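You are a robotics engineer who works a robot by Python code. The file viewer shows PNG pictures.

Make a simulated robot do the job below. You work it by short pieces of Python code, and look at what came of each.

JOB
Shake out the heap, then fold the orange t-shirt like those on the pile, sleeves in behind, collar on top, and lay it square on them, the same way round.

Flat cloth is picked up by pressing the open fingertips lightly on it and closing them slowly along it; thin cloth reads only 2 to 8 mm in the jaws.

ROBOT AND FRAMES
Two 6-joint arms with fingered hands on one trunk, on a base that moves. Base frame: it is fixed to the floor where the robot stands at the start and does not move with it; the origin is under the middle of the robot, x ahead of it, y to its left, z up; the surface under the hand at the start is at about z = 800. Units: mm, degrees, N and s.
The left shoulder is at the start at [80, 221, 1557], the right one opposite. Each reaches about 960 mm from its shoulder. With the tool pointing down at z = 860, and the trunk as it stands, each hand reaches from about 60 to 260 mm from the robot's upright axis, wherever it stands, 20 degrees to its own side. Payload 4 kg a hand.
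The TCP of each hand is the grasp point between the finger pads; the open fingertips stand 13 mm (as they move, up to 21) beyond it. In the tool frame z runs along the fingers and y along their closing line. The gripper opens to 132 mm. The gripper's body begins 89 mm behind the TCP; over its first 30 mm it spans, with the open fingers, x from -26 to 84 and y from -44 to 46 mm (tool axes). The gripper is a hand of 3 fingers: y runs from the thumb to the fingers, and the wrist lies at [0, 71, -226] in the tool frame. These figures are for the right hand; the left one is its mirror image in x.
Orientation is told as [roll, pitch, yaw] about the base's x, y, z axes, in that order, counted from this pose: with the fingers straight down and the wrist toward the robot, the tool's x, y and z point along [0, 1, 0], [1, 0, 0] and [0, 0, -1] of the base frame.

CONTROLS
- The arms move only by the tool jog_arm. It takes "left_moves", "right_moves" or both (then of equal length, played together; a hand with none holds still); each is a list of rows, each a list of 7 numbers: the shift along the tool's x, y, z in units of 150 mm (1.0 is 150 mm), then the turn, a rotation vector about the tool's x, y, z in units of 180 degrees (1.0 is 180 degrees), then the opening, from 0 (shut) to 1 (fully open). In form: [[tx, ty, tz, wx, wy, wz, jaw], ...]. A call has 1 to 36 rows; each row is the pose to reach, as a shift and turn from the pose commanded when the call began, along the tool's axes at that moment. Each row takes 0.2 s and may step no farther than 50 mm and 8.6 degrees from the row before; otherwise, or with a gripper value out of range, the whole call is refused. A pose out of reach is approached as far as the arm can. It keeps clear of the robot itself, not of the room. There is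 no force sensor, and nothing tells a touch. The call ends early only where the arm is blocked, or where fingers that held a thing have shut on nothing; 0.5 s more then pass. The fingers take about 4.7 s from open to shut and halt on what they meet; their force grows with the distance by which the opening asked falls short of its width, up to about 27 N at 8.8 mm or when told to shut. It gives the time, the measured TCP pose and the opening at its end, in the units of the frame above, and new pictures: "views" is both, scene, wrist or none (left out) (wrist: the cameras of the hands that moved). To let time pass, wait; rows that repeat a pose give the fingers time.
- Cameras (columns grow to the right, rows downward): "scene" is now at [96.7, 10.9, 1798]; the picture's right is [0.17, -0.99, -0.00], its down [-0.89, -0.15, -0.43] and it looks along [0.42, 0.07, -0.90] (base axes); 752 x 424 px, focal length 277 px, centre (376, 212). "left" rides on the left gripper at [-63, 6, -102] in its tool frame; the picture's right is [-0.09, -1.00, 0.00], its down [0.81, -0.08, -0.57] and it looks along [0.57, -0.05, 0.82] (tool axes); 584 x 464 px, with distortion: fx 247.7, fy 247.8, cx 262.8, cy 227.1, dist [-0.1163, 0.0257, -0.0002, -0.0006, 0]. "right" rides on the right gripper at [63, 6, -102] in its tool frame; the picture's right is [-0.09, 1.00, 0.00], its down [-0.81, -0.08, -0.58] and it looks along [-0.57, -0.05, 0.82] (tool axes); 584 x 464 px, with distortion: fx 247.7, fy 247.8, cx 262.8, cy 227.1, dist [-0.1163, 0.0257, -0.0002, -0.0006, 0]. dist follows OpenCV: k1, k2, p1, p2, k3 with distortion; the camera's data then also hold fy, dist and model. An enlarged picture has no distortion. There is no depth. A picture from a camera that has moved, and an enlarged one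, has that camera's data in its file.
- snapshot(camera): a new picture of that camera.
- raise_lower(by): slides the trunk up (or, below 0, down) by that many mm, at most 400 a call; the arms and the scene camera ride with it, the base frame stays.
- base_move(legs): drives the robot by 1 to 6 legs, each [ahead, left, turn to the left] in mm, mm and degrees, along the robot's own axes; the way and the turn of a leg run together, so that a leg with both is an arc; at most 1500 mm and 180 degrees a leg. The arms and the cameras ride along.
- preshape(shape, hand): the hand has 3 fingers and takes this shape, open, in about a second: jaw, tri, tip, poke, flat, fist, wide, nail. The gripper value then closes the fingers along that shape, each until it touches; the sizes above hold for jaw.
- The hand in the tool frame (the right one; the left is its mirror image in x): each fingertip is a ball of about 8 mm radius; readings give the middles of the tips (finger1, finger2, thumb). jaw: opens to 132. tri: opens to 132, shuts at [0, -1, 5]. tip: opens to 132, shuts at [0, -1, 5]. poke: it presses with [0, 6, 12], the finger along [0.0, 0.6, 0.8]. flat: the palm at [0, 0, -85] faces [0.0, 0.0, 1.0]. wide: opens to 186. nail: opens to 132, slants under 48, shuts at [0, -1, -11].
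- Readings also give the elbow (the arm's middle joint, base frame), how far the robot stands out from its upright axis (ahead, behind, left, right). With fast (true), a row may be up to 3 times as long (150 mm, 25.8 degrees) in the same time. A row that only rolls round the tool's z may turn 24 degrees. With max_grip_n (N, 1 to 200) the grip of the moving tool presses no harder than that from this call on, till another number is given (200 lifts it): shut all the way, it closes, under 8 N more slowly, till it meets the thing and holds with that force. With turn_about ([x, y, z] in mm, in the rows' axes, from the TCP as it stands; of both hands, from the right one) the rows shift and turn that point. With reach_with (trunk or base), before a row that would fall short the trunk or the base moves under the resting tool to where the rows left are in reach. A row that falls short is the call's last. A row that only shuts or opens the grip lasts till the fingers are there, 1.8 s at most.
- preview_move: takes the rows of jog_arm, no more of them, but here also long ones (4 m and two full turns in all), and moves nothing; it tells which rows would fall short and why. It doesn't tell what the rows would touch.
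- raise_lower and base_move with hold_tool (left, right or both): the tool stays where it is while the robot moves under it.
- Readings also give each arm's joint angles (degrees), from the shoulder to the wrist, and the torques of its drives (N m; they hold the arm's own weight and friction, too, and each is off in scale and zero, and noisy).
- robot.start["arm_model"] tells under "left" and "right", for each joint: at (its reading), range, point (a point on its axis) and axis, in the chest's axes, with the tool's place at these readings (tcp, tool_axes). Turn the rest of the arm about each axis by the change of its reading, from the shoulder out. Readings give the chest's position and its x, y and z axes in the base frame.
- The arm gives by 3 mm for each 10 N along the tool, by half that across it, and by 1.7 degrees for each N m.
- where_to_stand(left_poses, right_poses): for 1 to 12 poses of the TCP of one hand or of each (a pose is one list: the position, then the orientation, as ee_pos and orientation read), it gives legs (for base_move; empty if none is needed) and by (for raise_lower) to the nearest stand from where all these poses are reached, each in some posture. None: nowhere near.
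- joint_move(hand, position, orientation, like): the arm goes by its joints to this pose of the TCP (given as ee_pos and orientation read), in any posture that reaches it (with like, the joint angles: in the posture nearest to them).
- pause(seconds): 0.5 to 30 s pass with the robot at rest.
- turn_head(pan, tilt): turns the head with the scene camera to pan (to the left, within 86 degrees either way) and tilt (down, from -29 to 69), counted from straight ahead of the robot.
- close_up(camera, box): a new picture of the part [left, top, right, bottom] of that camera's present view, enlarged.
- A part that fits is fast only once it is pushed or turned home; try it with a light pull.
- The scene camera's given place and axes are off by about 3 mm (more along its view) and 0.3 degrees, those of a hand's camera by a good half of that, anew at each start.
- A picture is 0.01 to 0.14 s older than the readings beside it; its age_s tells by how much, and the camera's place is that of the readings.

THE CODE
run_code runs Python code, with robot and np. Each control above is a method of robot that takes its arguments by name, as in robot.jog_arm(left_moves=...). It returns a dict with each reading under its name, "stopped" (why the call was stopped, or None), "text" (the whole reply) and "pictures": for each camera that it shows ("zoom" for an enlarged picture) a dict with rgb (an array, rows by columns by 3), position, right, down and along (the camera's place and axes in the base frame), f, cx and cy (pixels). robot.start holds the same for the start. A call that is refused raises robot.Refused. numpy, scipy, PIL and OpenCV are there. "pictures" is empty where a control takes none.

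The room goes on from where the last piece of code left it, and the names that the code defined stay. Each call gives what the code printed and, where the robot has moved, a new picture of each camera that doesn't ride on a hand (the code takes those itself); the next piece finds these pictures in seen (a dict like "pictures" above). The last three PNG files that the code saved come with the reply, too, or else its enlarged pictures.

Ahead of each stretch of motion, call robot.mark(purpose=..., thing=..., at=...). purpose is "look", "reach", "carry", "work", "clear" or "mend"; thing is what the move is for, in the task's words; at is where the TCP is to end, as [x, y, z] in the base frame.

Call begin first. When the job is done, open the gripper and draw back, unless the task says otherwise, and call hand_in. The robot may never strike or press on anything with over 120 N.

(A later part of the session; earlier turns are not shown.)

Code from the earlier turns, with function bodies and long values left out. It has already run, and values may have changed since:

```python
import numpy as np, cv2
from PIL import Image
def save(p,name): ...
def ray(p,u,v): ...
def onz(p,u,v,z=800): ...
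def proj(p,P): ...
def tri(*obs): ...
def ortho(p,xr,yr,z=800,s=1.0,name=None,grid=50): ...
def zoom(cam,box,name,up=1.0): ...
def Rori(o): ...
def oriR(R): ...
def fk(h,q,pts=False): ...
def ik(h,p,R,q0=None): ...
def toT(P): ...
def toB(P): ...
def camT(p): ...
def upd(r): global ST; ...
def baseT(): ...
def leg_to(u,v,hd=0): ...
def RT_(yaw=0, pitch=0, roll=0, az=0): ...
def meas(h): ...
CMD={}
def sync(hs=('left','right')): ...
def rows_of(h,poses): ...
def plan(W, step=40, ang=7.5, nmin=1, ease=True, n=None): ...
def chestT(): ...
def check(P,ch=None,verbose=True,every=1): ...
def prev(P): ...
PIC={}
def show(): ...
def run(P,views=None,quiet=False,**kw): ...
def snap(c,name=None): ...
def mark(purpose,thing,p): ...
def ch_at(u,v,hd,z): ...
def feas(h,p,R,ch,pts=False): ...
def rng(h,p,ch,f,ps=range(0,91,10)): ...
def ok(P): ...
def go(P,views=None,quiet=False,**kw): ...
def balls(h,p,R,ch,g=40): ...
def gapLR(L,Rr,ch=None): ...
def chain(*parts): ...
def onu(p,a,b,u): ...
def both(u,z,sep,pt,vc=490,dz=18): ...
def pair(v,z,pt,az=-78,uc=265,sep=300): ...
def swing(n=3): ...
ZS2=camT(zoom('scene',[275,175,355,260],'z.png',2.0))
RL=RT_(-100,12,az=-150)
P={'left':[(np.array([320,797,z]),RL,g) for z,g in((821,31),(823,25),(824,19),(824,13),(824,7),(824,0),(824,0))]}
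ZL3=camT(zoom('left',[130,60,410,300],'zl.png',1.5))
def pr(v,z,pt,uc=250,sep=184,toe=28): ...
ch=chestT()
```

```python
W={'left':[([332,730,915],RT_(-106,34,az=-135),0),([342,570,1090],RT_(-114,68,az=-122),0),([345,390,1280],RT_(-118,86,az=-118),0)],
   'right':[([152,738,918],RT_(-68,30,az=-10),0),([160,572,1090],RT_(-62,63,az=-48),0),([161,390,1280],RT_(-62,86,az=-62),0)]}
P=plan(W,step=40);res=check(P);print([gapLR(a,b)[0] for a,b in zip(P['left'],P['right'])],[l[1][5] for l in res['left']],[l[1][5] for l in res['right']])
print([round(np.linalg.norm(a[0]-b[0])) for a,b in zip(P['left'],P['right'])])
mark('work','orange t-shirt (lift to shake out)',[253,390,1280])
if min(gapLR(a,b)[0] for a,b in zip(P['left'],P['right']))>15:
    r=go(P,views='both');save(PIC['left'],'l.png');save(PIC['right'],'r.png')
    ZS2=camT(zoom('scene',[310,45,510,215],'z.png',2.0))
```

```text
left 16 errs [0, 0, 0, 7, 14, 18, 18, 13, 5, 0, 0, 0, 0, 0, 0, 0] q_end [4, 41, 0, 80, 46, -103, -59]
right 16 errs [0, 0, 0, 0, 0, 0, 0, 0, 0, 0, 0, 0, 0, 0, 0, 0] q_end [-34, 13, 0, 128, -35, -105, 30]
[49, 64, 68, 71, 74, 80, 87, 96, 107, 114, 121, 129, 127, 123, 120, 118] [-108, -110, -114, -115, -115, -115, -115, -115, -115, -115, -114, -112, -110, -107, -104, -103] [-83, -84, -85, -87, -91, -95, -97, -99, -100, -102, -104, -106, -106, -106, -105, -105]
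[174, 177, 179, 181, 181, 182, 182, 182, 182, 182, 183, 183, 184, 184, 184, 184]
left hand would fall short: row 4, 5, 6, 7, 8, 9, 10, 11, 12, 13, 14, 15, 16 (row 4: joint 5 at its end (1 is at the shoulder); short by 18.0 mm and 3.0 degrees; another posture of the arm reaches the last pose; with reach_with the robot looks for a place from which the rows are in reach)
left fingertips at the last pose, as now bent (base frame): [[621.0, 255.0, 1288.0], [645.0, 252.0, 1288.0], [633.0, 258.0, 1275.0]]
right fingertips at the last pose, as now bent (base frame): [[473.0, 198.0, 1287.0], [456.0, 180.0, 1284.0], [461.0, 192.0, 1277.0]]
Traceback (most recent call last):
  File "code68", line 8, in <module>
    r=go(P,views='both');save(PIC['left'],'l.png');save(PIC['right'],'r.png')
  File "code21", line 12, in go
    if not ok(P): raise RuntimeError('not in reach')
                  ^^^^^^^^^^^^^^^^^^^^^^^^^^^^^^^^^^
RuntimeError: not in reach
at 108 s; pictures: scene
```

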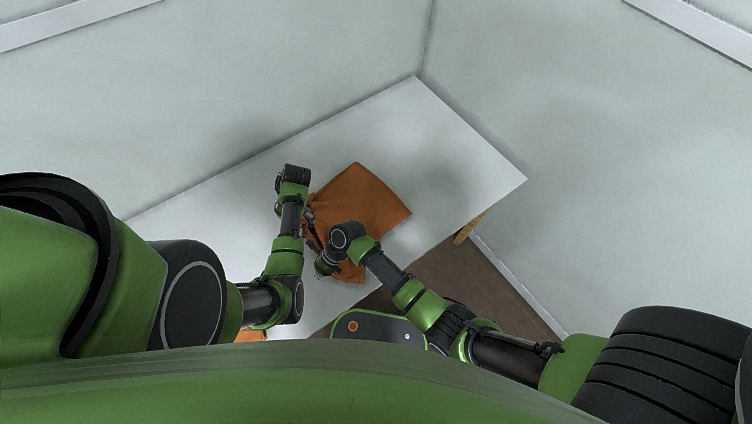

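```python
W['left']=[([332,730,915],RT_(-106,36,az=-112),0),([342,570,1090],RT_(-112,68,az=-110),0),([345,390,1280],RT_(-116,86,az=-114),0)]
P=plan(W,step=40);res=check(P);print([gapLR(a,b)[0] for a,b in zip(P['left'],P['right'])],[l[1][5] for l in res['left']])
if min(gapLR(a,b)[0] for a,b in zip(P['left'],P['right']))>15:
    r=go(P,views='both');save(PIC['left'],'l.png');save(PIC['right'],'r.png')
    ZS2=camT(zoom('scene',[310,45,510,215],'z.png',2.0))
```

```text
left 17 errs [0, 0, 0, 0, 0, 0, 0, 0, 0, 0, 0, 0, 0, 0, 0, 0, 0] q_end [3, 38, 0, 85, 44, -101, -56]
right 17 errs [0, 0, 0, 0, 0, 0, 0, 0, 0, 0, 0, 0, 0, 0, 0, 0, 0] q_end [-34, 13, 0, 128, -35, -105, 30]
[48, 60, 68, 73, 77, 80, 87, 95, 105, 115, 116, 115, 114, 113, 112, 110, 110] [-106, -106, -106, -106, -107, -108, -109, -109, -108, -107, -107, -107, -106, -105, -103, -102, -101]
left [ 344.9  390.1 1280.7] cmd-meas [ 0.1 -0.1 -0.7] gap 9.3 tips [[-12.3, 8.3, 4.7], [11.6, 7.8, 2.5], [0.3, -4.7, -0.8]] q [3.1, 37.7, 0.0, 86.9, 43.7, -101.5, -55.4] tq [-0.04, 18.22, -0.9, 7.16, 0.71, 0.7, 0.04]
right [ 161.6  389.9 1280.3] cmd-meas [-0.6  0.1 -0.3] gap 5.4 tips [[12.9, 5.9, 3.3], [-12.4, 4.7, 1.5], [-0.5, -2.8, -1.7]] q [-34.2, 13.0, 0.0, 128.6, -35.9, -105.1, 30.3] tq [-0.51, 10.59, 0.15, 5.31, -0.49, 0.79, 0.07]
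base [-203.1  862.2  -44.6] chest z 1479.5 t 112.4
at 113 s; pictures: scene, l.png, r.png, z.png
```

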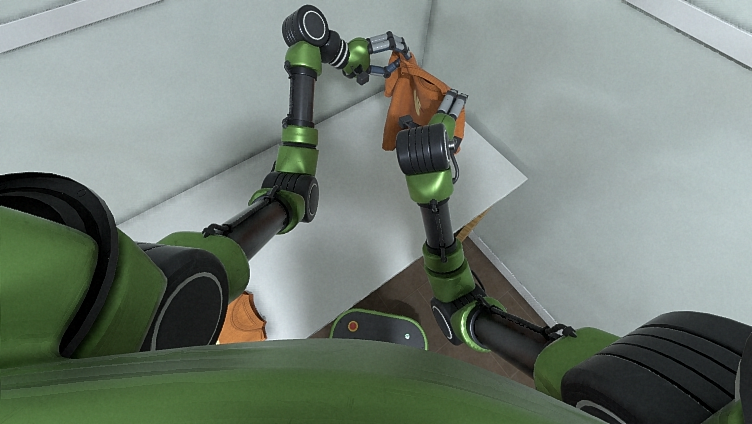

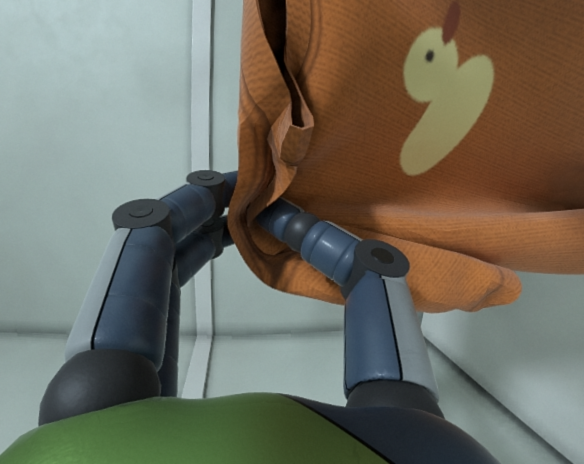

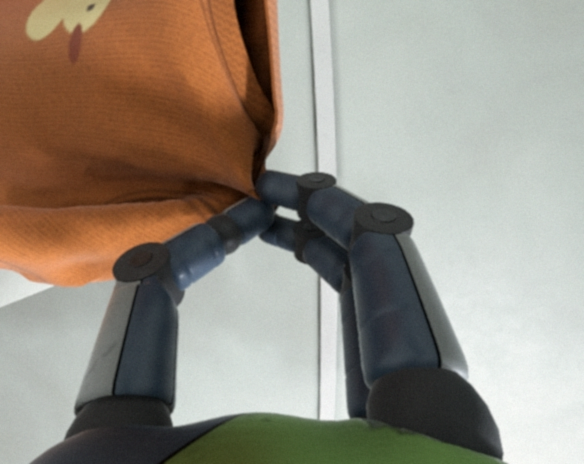

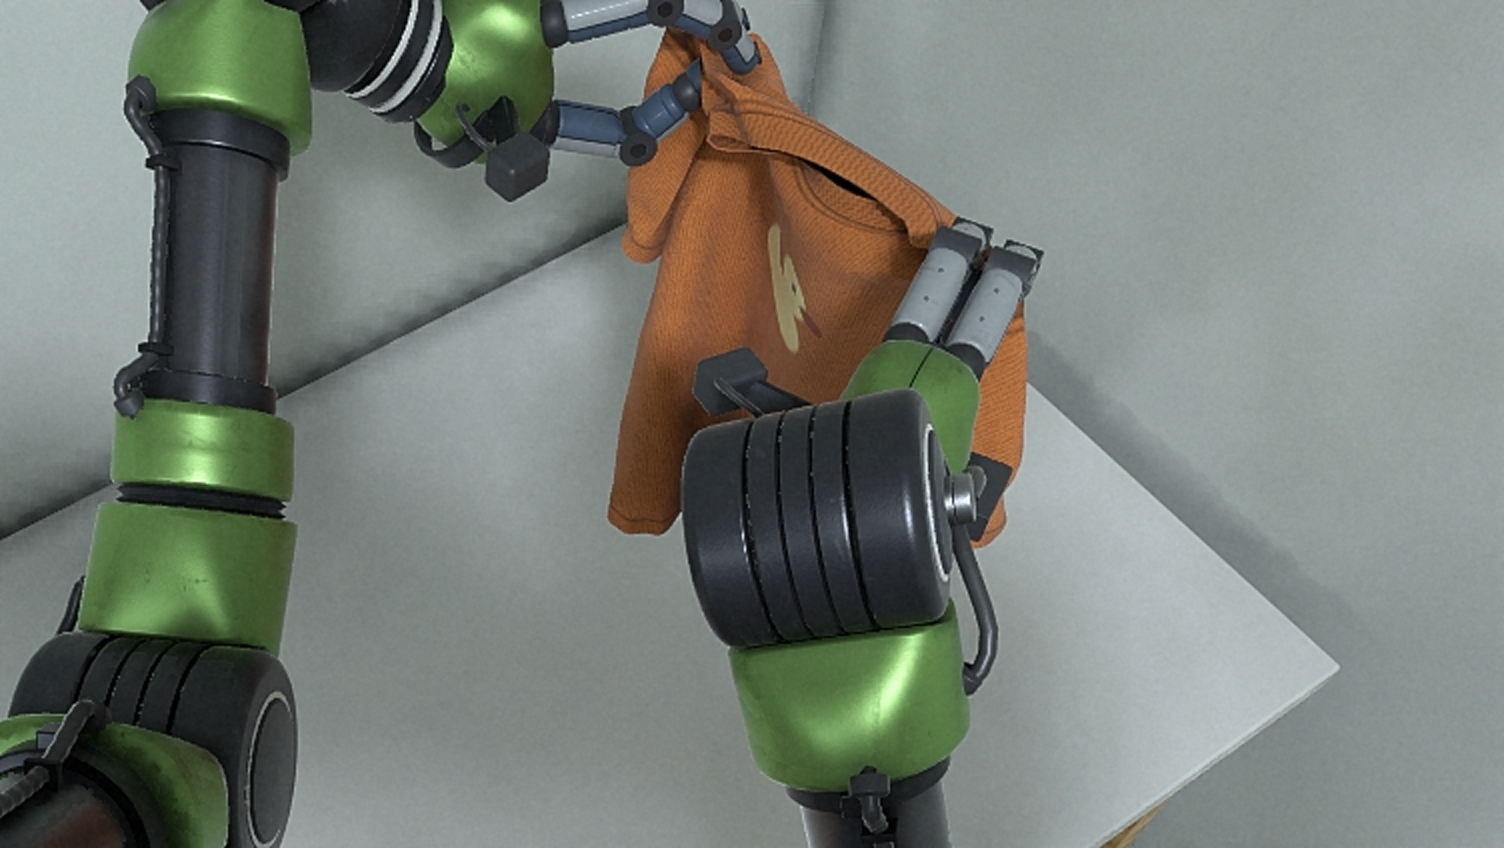

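```python
print(onz(ZS2,640/2,530/2,870),onz(ZS2,640/2,530/2,850))
W={'left':[([345,398,1222],RT_(-114,80,az=-112),0),([345,445,1165],RT_(-113,74,az=-111),0),([345,600,1012],RT_(-110,56,az=-110),0),([345,760,868],RT_(-104,28,az=-118),0),([345,806,826],RT_(-100,15,az=-130),0)],
   'right':[([160,398,1222],RT_(-64,80,az=-62),0),([160,445,1165],RT_(-64,72,az=-58),0),([160,600,1012],RT_(-66,50,az=-40),0),([160,760,868],RT_(-72,22,az=0),0),([160,806,826],RT_(-74,15,az=15),0)]}
P=plan(W,step=34);res=check(P);print([gapLR(a,b)[0] for a,b in zip(P['left'],P['right'])],[l[1][5] for l in res['left']])
mark('carry','orange t-shirt (spread face down on the table)',[252,806,826])
if min(gapLR(a,b)[0] for a,b in zip(P['left'],P['right']))>15:
    r=go(P,views='both');save(PIC['left'],'l.png');save(PIC['right'],'r.png')
    ZS2=camT(zoom('scene',[260,140,460,300],None))
    ortho(ZS2,(0,520),(350,900),z=803,s=2,name='o.png',grid=50)
```

```text
[383.56480079 393.68152364 870.        ] [395.60865497 383.97450866 850.        ]
left 19 errs [0, 0, 0, 0, 0, 0, 0, 0, 0, 0, 0, 0, 0, 0, 0, 0, 0, 0, 0] q_end [18, 5, 0, 83, -24, -102, -78]
right 19 errs [0, 0, 0, 0, 0, 0, 0, 0, 0, 0, 0, 0, 0, 0, 0, 0, 0, 0, 0] q_end [-54, 9, 0, 76, 42, -79, 71]
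[109, 106, 106, 108, 109, 111, 112, 114, 115, 115, 108, 100, 93, 89, 86, 86, 76, 63, 57] [-100, -100, -100, -102, -103, -104, -105, -106, -106, -106, -106, -106, -106, -106, -105, -104, -103, -102, -102]
left [345.1 805.5 825.8] cmd-meas [-0.1  0.5  0.2] gap 9.0 tips [[-12.2, 8.1, 3.0], [11.6, 7.8, 2.5], [0.3, -4.7, -0.8]] q [17.8, 4.3, 0.0, 84.1, -24.2, -102.1, -78.1] tq [-0.54, 9.7, -0.45, 7.51, -0.31, -0.3, 0.14]
right [160.2 806.1 825.9] cmd-meas [-0.2 -0.1  0.1] gap 4.8 tips [[12.2, 6.7, 3.3], [-12.4, 4.7, 1.5], [-0.1, -1.3, -0.6]] q [-54.2, 8.4, 0.0, 76.4, 41.9, -78.6, 71.7] tq [-0.18, 10.72, 0.33, 6.97, 0.67, -0.09, -0.07]
base [-203.1  862.2  -44.6] chest z 1479.5 t 118.2
at 118 s; pictures: scene, l.png, r.png, o.png
```

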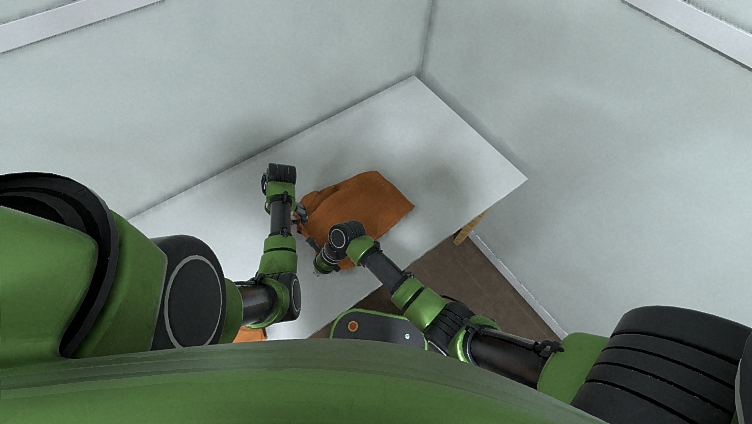

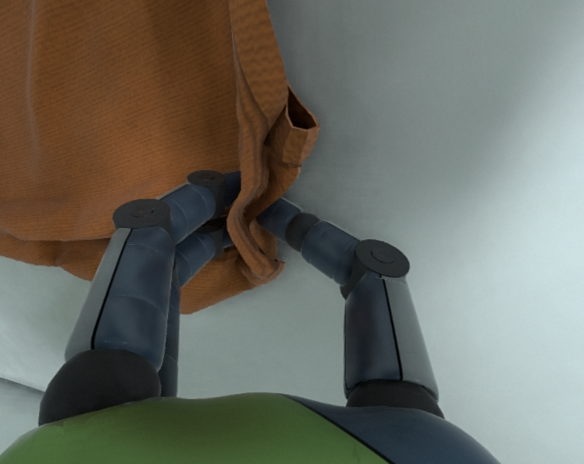

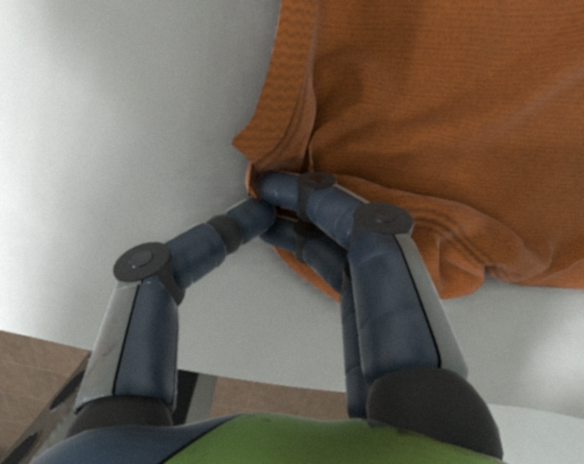

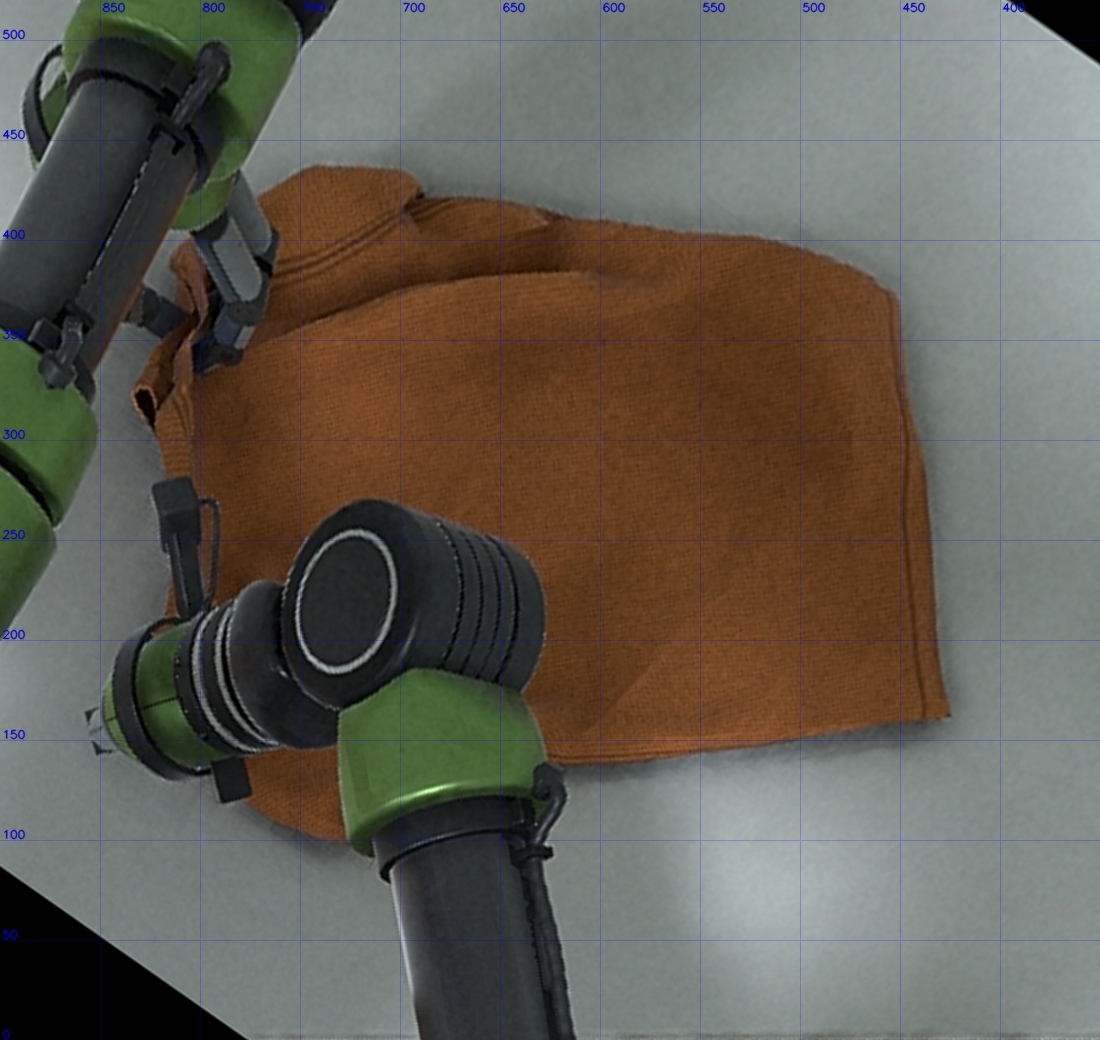

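```python
pl,Rl,_=CMD['left'];pq,Rr,_=CMD['right']
mark('clear','orange t-shirt (shoulders)',[252,810,900])
P=chain({'left':[(pl+[0,0,-4],Rl,12),(pl+[0,0,-5],Rl,24),(pl+[0,1,2],Rl,36)],'right':[(pq+[0,0,-4],Rr,10),(pq+[0,0,-5],Rr,22),(pq+[0,1,2],Rr,34)]},
  lambda:plan({'left':[([350,812,868],RT_(-100,20,az=-100),44),([420,815,905],RT_(-100,28,az=-70),44)],'right':[([150,806,868],RT_(-76,16,az=0),44),([40,700,905],RT_(-75,20,az=-20),44)]},step=32))
check(P);print([gapLR(a,b)[0] for a,b in zip(P['left'],P['right'])])
r=go(P,views='both');save(PIC['left'],'l.png');save(PIC['right'],'r.png')
ZS2=camT(zoom('scene',[270,155,440,290],None))
ortho(ZS2,(40,490),(390,880),z=803,s=2.4,name='o.png',grid=50)
```

```text
left 11 errs [0, 0, 0, 0, 0, 0, 0, 0, 0, 0, 0] q_end [27, 0, 0, 101, -18, -91, -79]
right 11 errs [0, 0, 0, 0, 0, 0, 0, 0, 0, 0, 0] q_end [-45, -14, 0, 115, 32, -93, 74]
[57, 57, 57, 58, 64, 70, 77, 89, 105, 126, 141]
left [420.2 814.5 904.7] cmd-meas [-0.2  0.5  0.3] gap 43.5 tips [[-11.9, 29.4, 5.0], [11.9, 28.7, 4.8], [0.2, -30.6, 3.4]] q [26.8, -0.4, 0.0, 101.6, -17.6, -90.6, -79.1] tq [-0.73, 8.05, -0.63, 7.46, -0.1, 0.2, 0.1]
right [ 40.3 699.5 905.1] cmd-meas [-0.3  0.5 -0.1] gap 43.5 tips [[12.4, 30.0, 5.2], [-11.8, 29.7, 5.4], [0.2, -31.1, 3.5]] q [-45.8, -14.6, 0.0, 115.0, 31.6, -92.4, 73.9] tq [-0.79, 4.23, 0.22, 6.74, 0.33, 0.07, -0.06]
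base [-203.1  862.2  -44.6] chest z 1479.5 t 121.4
at 121 s; pictures: scene, l.png, r.png, o.png
```

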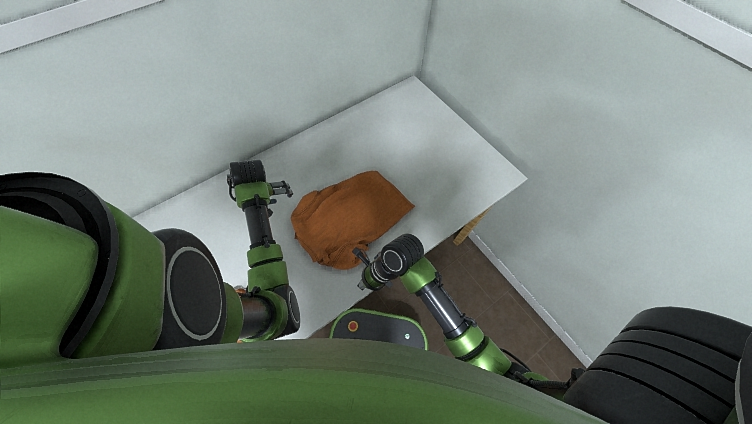

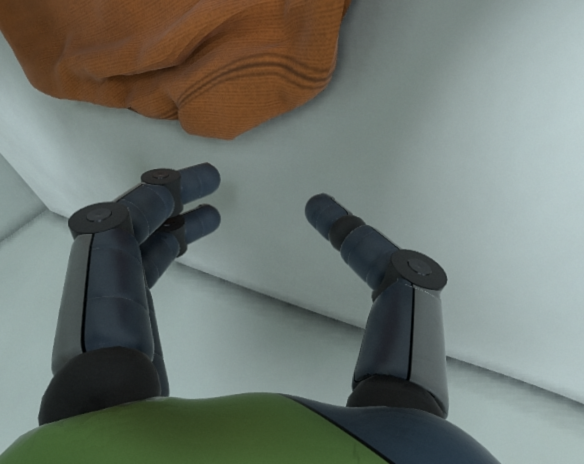

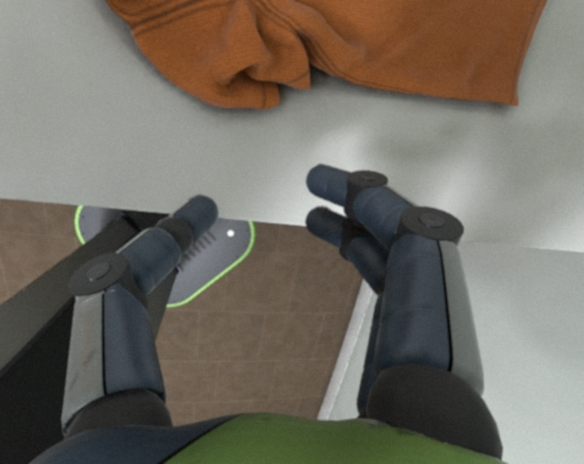

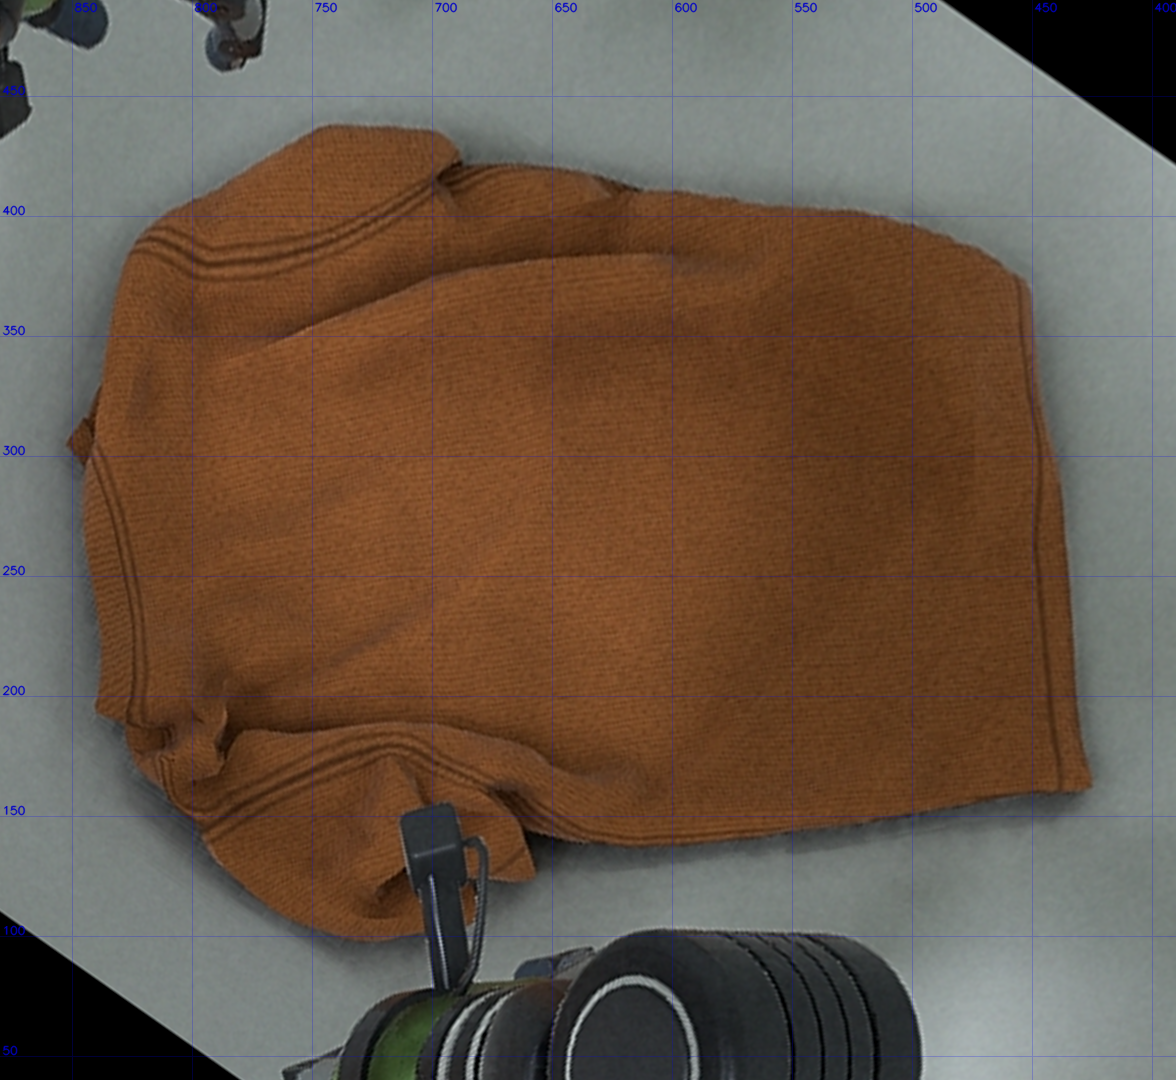

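```python
ZS3=camT(zoom('scene',[345,160,420,215],'z.png',2.0))
ZL3=camT(zoom('left',[0,0,360,170],'zl.png',2.0))
ZR3=camT(zoom('right',[90,0,400,140],'zr.png',2.0))
```

```text
at 121 s; pictures: z.png, zl.png, zr.png
```

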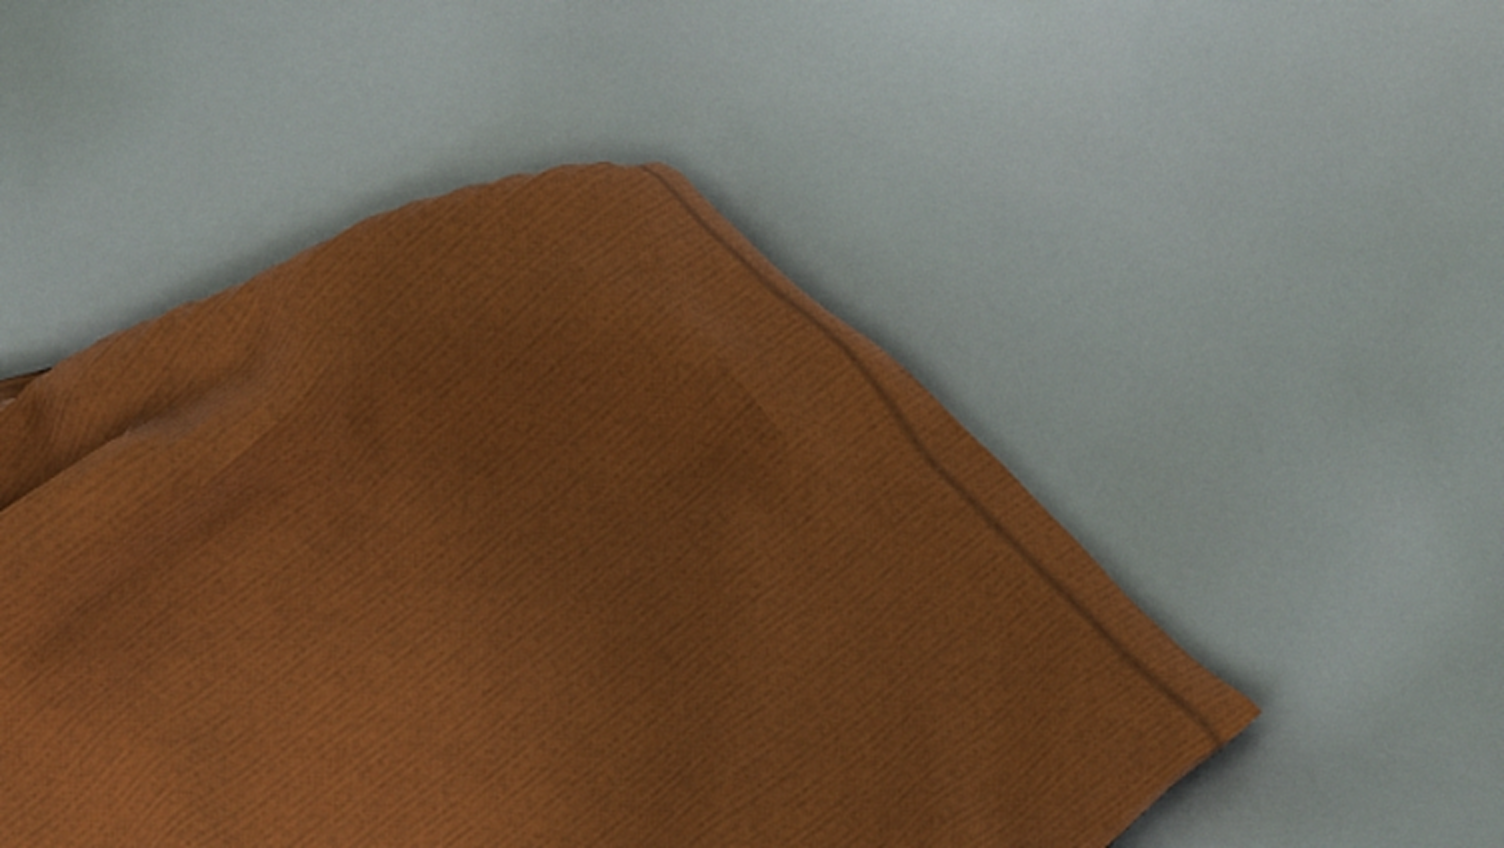

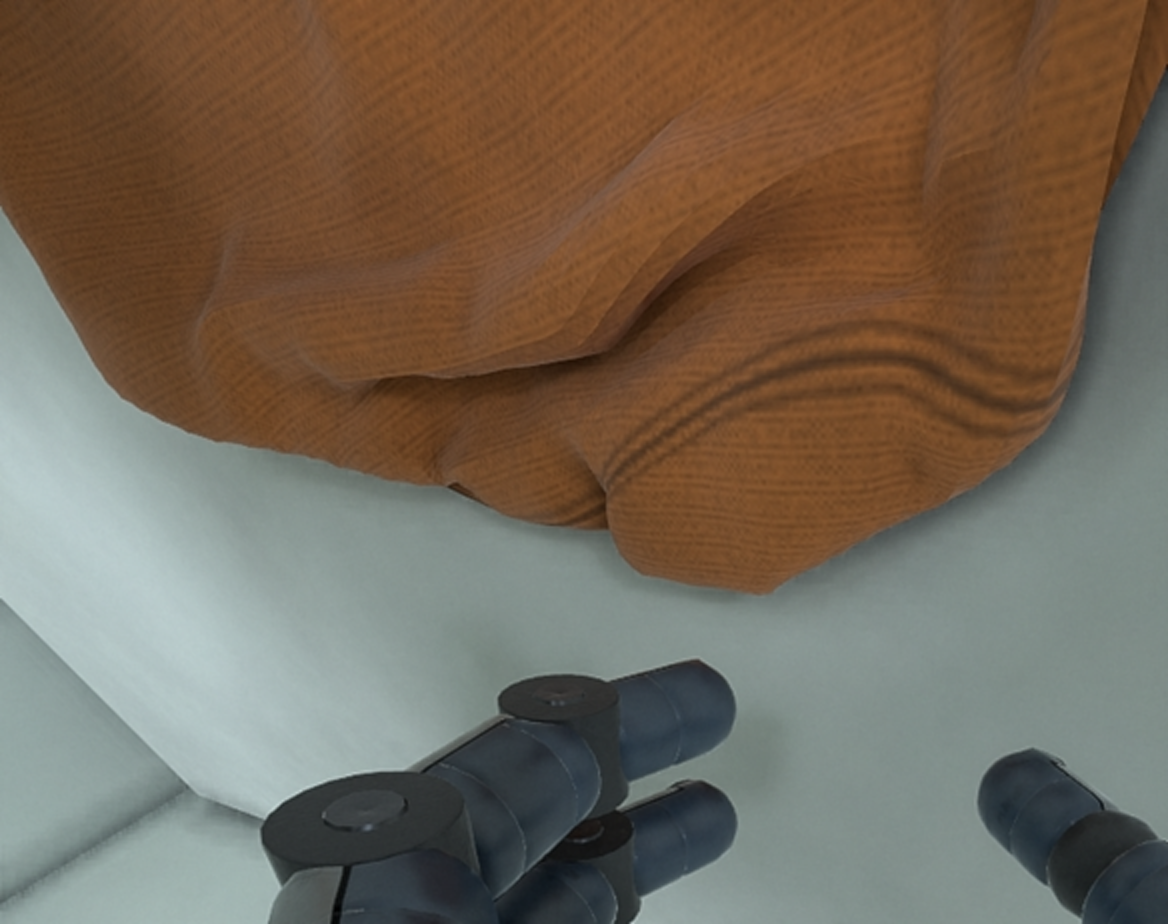

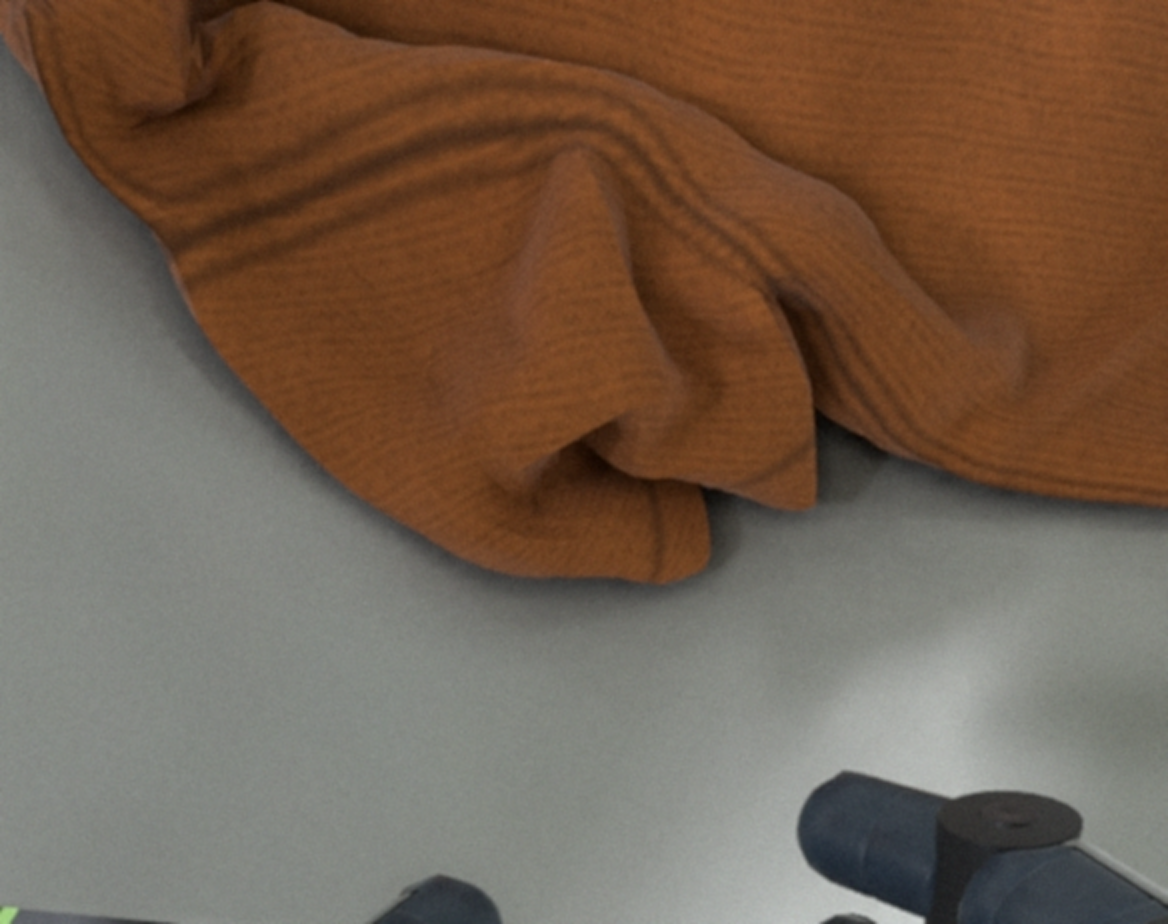

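```python
import time,itertools
def best(h,p,ch,yaws,pitches=(0,5),rolls=(0,)):
    out=[]
    for yw in yaws:
        for pt in pitches:
            for rl in rolls:
                q,e=feas(h,p,RT_(yw,pt,roll=rl,az=yw),ch)
                if e<1 and q[5]>-112.5 and q[3]>18: out.append((yw,pt,rl));break
            else: continue
            break
    return out
T={'B_L':('left',[378,470,814]),'B_R':('right',[168,450,814]),'A_L':('left',[432,725,814]),'A_R':('right',[103,735,814]),'F_R':('right',[398,445,814]),'N_L':('left',[40,745,814]),'N_R':('right',[105,445,814])}
t=time.time()
for st in ((-140,590,0,1500),(-140,590,0,1540),(-130,640,-15,1510)):
    ch=ch_at(*st);print(st)
    for k,(h,p) in T.items(): print('  ',k,best(h,p,ch,(-45,-25,0,25,45)))
print(time.time()-t)
```

```text
(-140, 590, 0, 1500)
   B_L []
   B_R [(-45, 0, 0), (-25, 5, 0)]
   A_L [(-45, 5, 0), (-25, 5, 0), (0, 5, 0), (25, 5, 0), (45, 0, 0)]
   A_R [(-45, 0, 0), (-25, 0, 0), (0, 0, 0), (25, 0, 0)]
   F_R [(-45, 0, 0), (-25, 0, 0), (0, 0, 0), (25, 0, 0), (45, 0, 0)]
   N_L [(-45, 5, 0), (-25, 5, 0), (0, 5, 0), (25, 0, 0), (45, 0, 0)]
   N_R [(-45, 0, 0), (-25, 0, 0)]
(-140, 590, 0, 1540)
   B_L []
   B_R [(-45, 0, 0), (-25, 0, 0), (0, 5, 0), (25, 5, 0), (45, 5, 0)]
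   A_L []
   A_R [(-45, 0, 0), (-25, 0, 0), (0, 0, 0), (25, 0, 0), (45, 0, 0)]
   F_R [(-45, 0, 0), (-25, 5, 0), (0, 5, 0), (25, 5, 0), (45, 5, 0)]
   N_L [(-45, 0, 0), (-25, 0, 0), (0, 0, 0), (25, 0, 0), (45, 0, 0)]
   N_R [(-45, 0, 0), (-25, 0, 0), (0, 0, 0), (25, 5, 0), (45, 5, 0)]
(-130, 640, -15, 1510)
   B_L [(25, 5, 0), (45, 0, 0)]
   B_R [(-45, 0, 0), (-25, 5, 0), (45, 5, 0)]
   A_L [(-45, 0, 0), (-25, 0, 0), (0, 0, 0), (25, 0, 0), (45, 0, 0)]
   A_R [(-45, 0, 0), (-25, 0, 0), (0, 0, 0), (25, 0, 0)]
   F_R [(-45, 5, 0)]
   N_L [(-45, 5, 0), (-25, 0, 0), (0, 0, 0), (25, 0, 0), (45, 0, 0)]
   N_R [(-45, 0, 0), (-25, 5, 0), (45, 5, 0)]
2.0111358165740967
at 121 s; pictures: none, as the robot has not moved
```

```python
mark('reach','orange t-shirt (hem corners)',[270,455,815])
upd(robot.base_move(legs=[leg_to(-130,625,-10)]));upd(robot.raise_lower(by=26));sync();show()
ch=chestT()
for k,(h,p) in T.items(): print('  ',k,best(h,p,ch,(-45,-25,0,25,45),rolls=(0,-10,10)))
S=snap('scene');ortho(S,(-20,520),(350,950),z=803,s=1.8,name='o.png',grid=50)
```

```text
left [408.6 949.6 930.6] cmd-meas [0. 0. 0.] gap 43.5 tips [[-11.9, 29.4, 5.0], [11.9, 28.7, 4.8], [0.2, -30.6, 3.4]] q [26.7, -0.5, 0.0, 101.6, -17.7, -90.5, -79.0] tq [-0.81, 8.26, -0.6, 8.55, 0.03, 0.08, -0.02]
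right [168.5 634.4 930.7] cmd-meas [0. 0. 0.] gap 43.5 tips [[12.4, 30.0, 5.2], [-11.8, 29.7, 5.4], [0.2, -31.1, 3.5]] q [-45.9, -14.6, 0.0, 114.9, 31.5, -92.4, 73.9] tq [-0.53, 2.93, 0.32, 7.59, 0.37, 0.2, -0.02]
base [-127.5  626.3   -8.7] chest z 1505.8 t 125.4
   B_L [(25, 0, -10), (45, 0, 0)]
   B_R [(-45, 0, 0), (-25, 5, 0), (45, 5, -10)]
   A_L [(-45, 0, 0), (-25, 0, 0), (0, 0, 0), (25, 0, 0), (45, 0, 0)]
   A_R [(-45, 0, 0), (-25, 0, 0), (0, 0, 0), (25, 0, 0)]
   F_R [(-45, 0, 0), (-25, 0, 0), (0, 5, 0), (25, 0, -10), (45, 0, 0)]
   N_L [(-45, 5, 0), (-25, 5, 0), (0, 0, 0), (25, 0, 0), (45, 0, 0)]
   N_R [(-45, 0, 0), (-25, 5, 0), (45, 5, 0)]
at 125 s; pictures: scene, o.png
```

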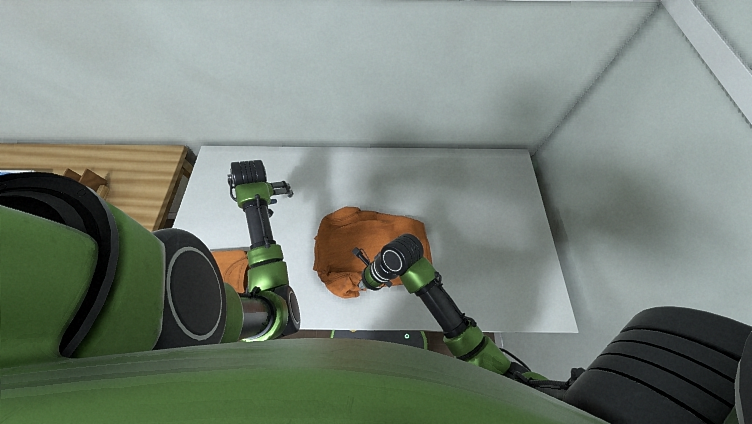

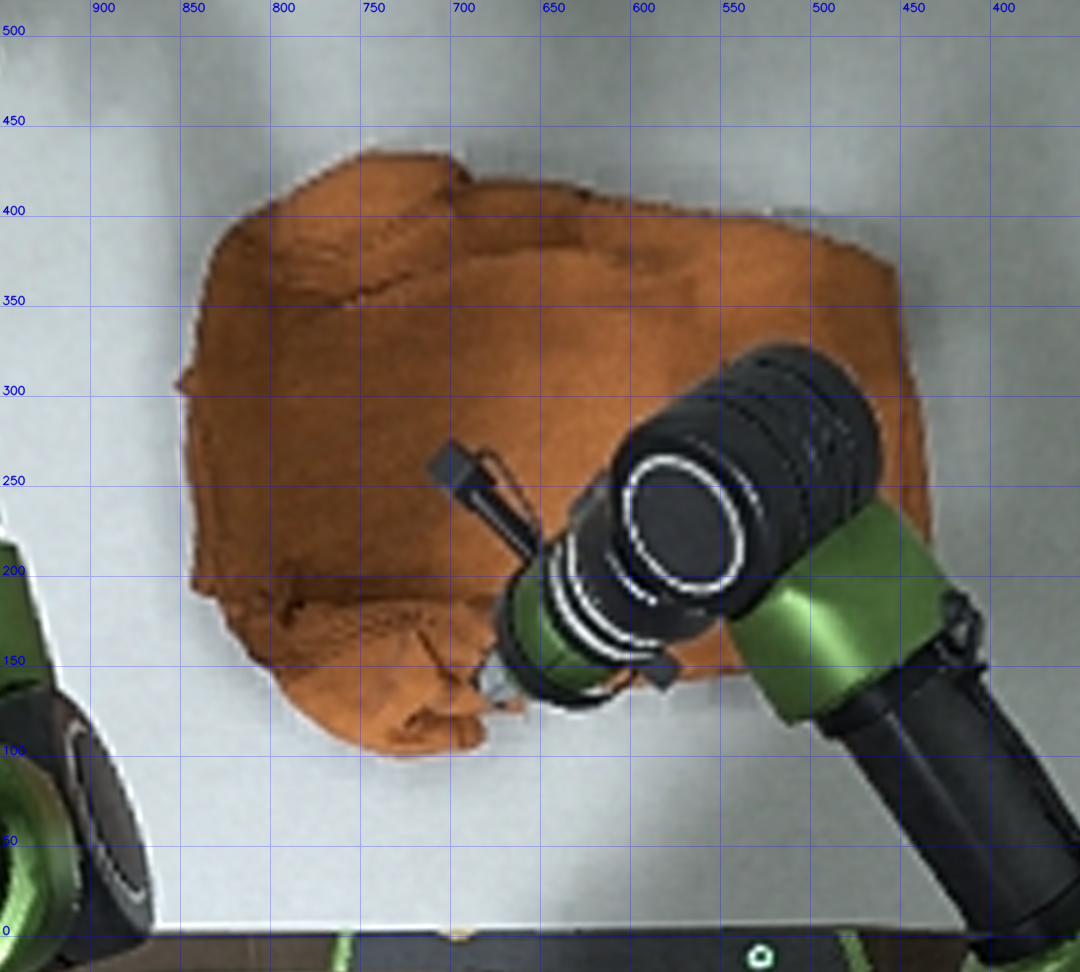

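```python
RL=RT_(45,4,az=-45);RR=RT_(-45,2,az=-45)
W={'left':[([410,760,925],RT_(-20,28,az=-40),46),([385,560,895],RT_(25,14,az=-45),46),([360,477,862],RL,46)],
   'right':[([172,560,910],RT_(-42,16,az=-10),46),([182,480,880],RT_(-45,8,az=-30),46),([186,456,858],RR,46)]}
P=plan(W,step=40);res=check(P);print([gapLR(a,b)[0] for a,b in zip(P['left'],P['right'])],[l[1][5] for l in res['left']],[l[1][5] for l in res['right']])
print(gapLR(([360,477,815],RL,46),([186,456,815],RR,46)),ok(P))
```

```text
left 16 errs [0, 0, 0, 0, 0, 0, 6, 9, 5, 0, 0, 0, 0, 0, 0, 0] q_end [-27, 22, 0, 59, 40, -87, 75]
right 16 errs [0, 0, 0, 0, 0, 0, 0, 0, 0, 0, 0, 0, 0, 0, 0, 0] q_end [-12, -10, 0, 99, 30, -114, 54]
[145, 151, 157, 164, 171, 159, 150, 143, 137, 122, 104, 87, 75, 64, 55, 52] [-94, -99, -105, -109, -113, -115, -115, -115, -115, -114, -111, -106, -101, -95, -90, -87] [-93, -94, -95, -97, -98, -99, -100, -102, -104, -106, -107, -109, -110, -112, -113, -114]
left hand would fall short: row 7, 8, 9, 10 (row 7: joint 5 at its end (1 is at the shoulder); short by 22.0 mm and 5.0 degrees; another posture of the arm reaches the last pose; with reach_with the robot looks for a place from which the rows are in reach)
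left fingertips at the last pose, as now bent (base frame): [[639.0, 366.0, 858.0], [617.0, 375.0, 856.0], [603.0, 315.0, 858.0]]
right fingertips at the last pose, as now bent (base frame): [[493.0, 260.0, 854.0], [483.0, 238.0, 854.0], [433.0, 274.0, 853.0]]
(51, 'palm', 'cam', 0, 0) False
at 125 s; pictures: scene
```

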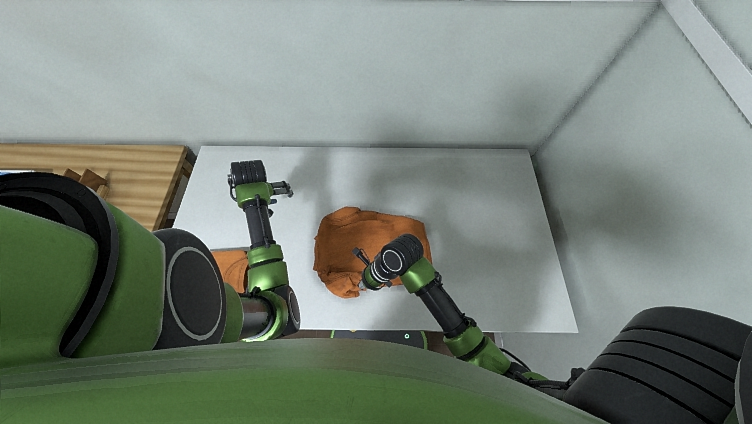

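```python
W={'left':[([410,760,905],RT_(-20,28,az=-20),46),([385,560,885],RT_(25,14,az=-30),46),([360,477,862],RL,46)],
   'right':[([172,560,910],RT_(-42,18,az=-10),46),([182,480,880],RT_(-45,10,az=-20),46),([186,456,856],RT_(-45,5,az=-20),46)]}
P=plan(W,step=40);res=check(P);print([l[1][5] for l in res['left']],[l[1][5] for l in res['right']])
r=go(P,views='wrist')
ZL3=camT(zoom('left',[100,30,440,300],'zl.png',1.6))
ZR3=camT(zoom('right',[100,30,440,300],'zr.png',1.6))
```

```text
left 16 errs [0, 0, 0, 0, 0, 0, 0, 0, 0, 0, 0, 0, 0, 0, 0, 0] q_end [-27, 22, 0, 59, 40, -87, 75]
right 16 errs [0, 0, 0, 0, 0, 0, 0, 0, 0, 0, 0, 0, 0, 0, 0, 0] q_end [-12, -12, 0, 100, 29, -110, 52]
[-93, -97, -101, -105, -107, -109, -111, -112, -111, -110, -107, -103, -99, -94, -89, -87] [-93, -94, -95, -96, -96, -97, -98, -100, -102, -103, -105, -106, -108, -109, -110, -110]
left [359.2 478.  862.1] cmd-meas [ 0.8 -1.  -0.1] gap 45.0 tips [[-11.9, 29.4, 5.0], [12.4, 30.0, 4.9], [-0.1, -31.8, 4.1]] q [-26.7, 21.2, 0.0, 61.4, 39.9, -87.6, 75.3] tq [0.07, 14.41, -0.8, 7.85, 0.63, -0.27, -0.03]
right [185.  455.9 856.3] cmd-meas [ 1.   0.1 -0.3] gap 45.0 tips [[12.7, 30.4, 5.3], [-11.6, 31.4, 5.0], [0.8, -32.3, 3.9]] q [-12.3, -12.7, 0.0, 101.7, 28.8, -110.0, 52.5] tq [-0.59, 3.42, 0.28, 6.41, 0.4, -0.21, -0.12]
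base [-127.5  626.3   -8.7] chest z 1505.8 t 130.0
at 130 s; pictures: scene, zl.png, zr.png
```

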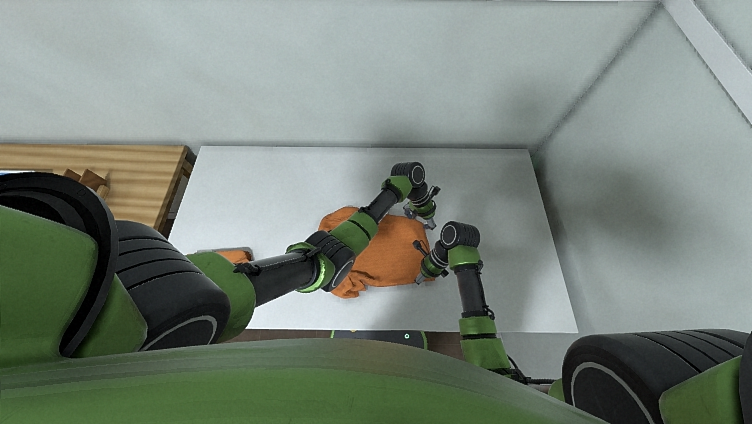

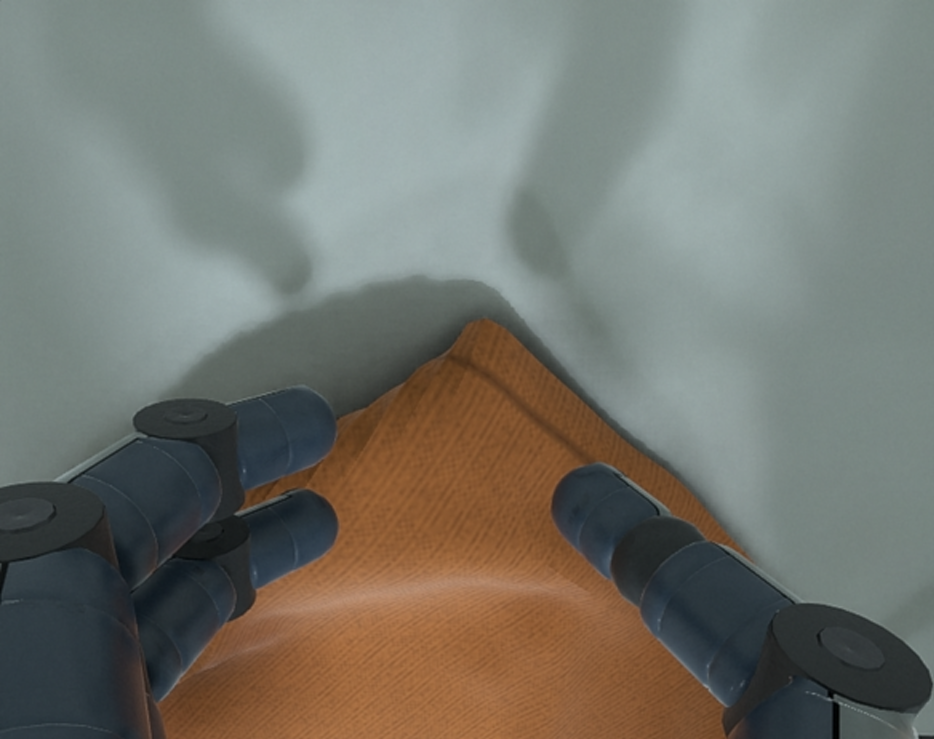

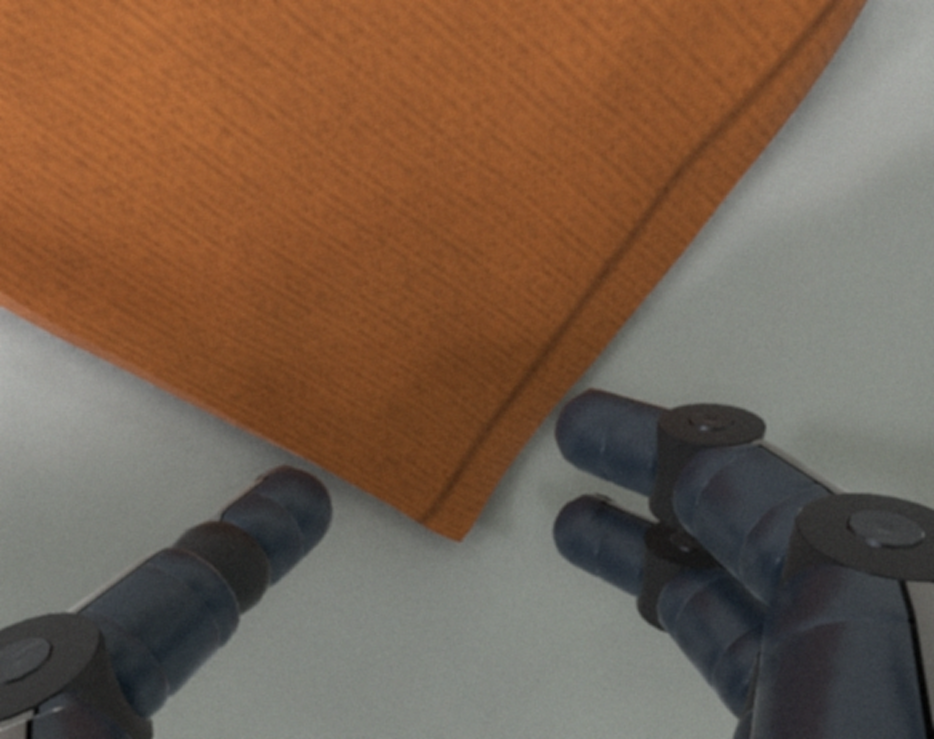

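```python
print(tri((ZS3,1262/2,712/2),(ZR3,461/1.6,542/1.6)))
print(tri((ZS3,668/2,166/2),(ZL3,487/1.6,320/1.6)))
def tipsT(h,p,R,g):
    k=g/2+8.3;return [np.array(p)+R@np.array(t) for t in([12,k,5],[-12,k,5],[0,-k-.6,4])]
def overlay(pic,h,p,R,g,z,name,half=90,s=4.5):
    p=np.array(p,float);xr=(p[0]-half,p[0]+half);yr=(p[1]-half,p[1]+half)
    ortho(pic,xr,yr,z=z,s=s,name=name,grid=20);im=np.array(Image.open(name))
    for t in tipsT(h,p,R,g): cv2.circle(im,(int((yr[1]-t[1])*s),int((xr[1]-t[0])*s)),int(8*s),(0,255,0),2,cv2.LINE_AA)
    cv2.drawMarker(im,(int(half*s),int(half*s)),(255,255,255),cv2.MARKER_CROSS,14,1)
    Image.fromarray(im).save(name);return im
a=overlay(PIC['left'],'left',[358,476,815],RL,46,812,'a.png');b=overlay(PIC['right'],'right',[186,456,815],RR,46,803,'b.png')
Image.fromarray(np.hstack([a,b])).save('ab.png');import os;os.remove('a.png');os.remove('b.png')
```

```text
(array([160.31852679, 424.42246357, 805.41621964]), [array([ 1.7, -1.7]), array([-1.7, -1.4])])
(array([371.17450514, 452.74990275, 803.26716391]), [array([-2.4, -0. ]), array([ 3.1, -0.4])])
at 130 s; pictures: ab.png
```

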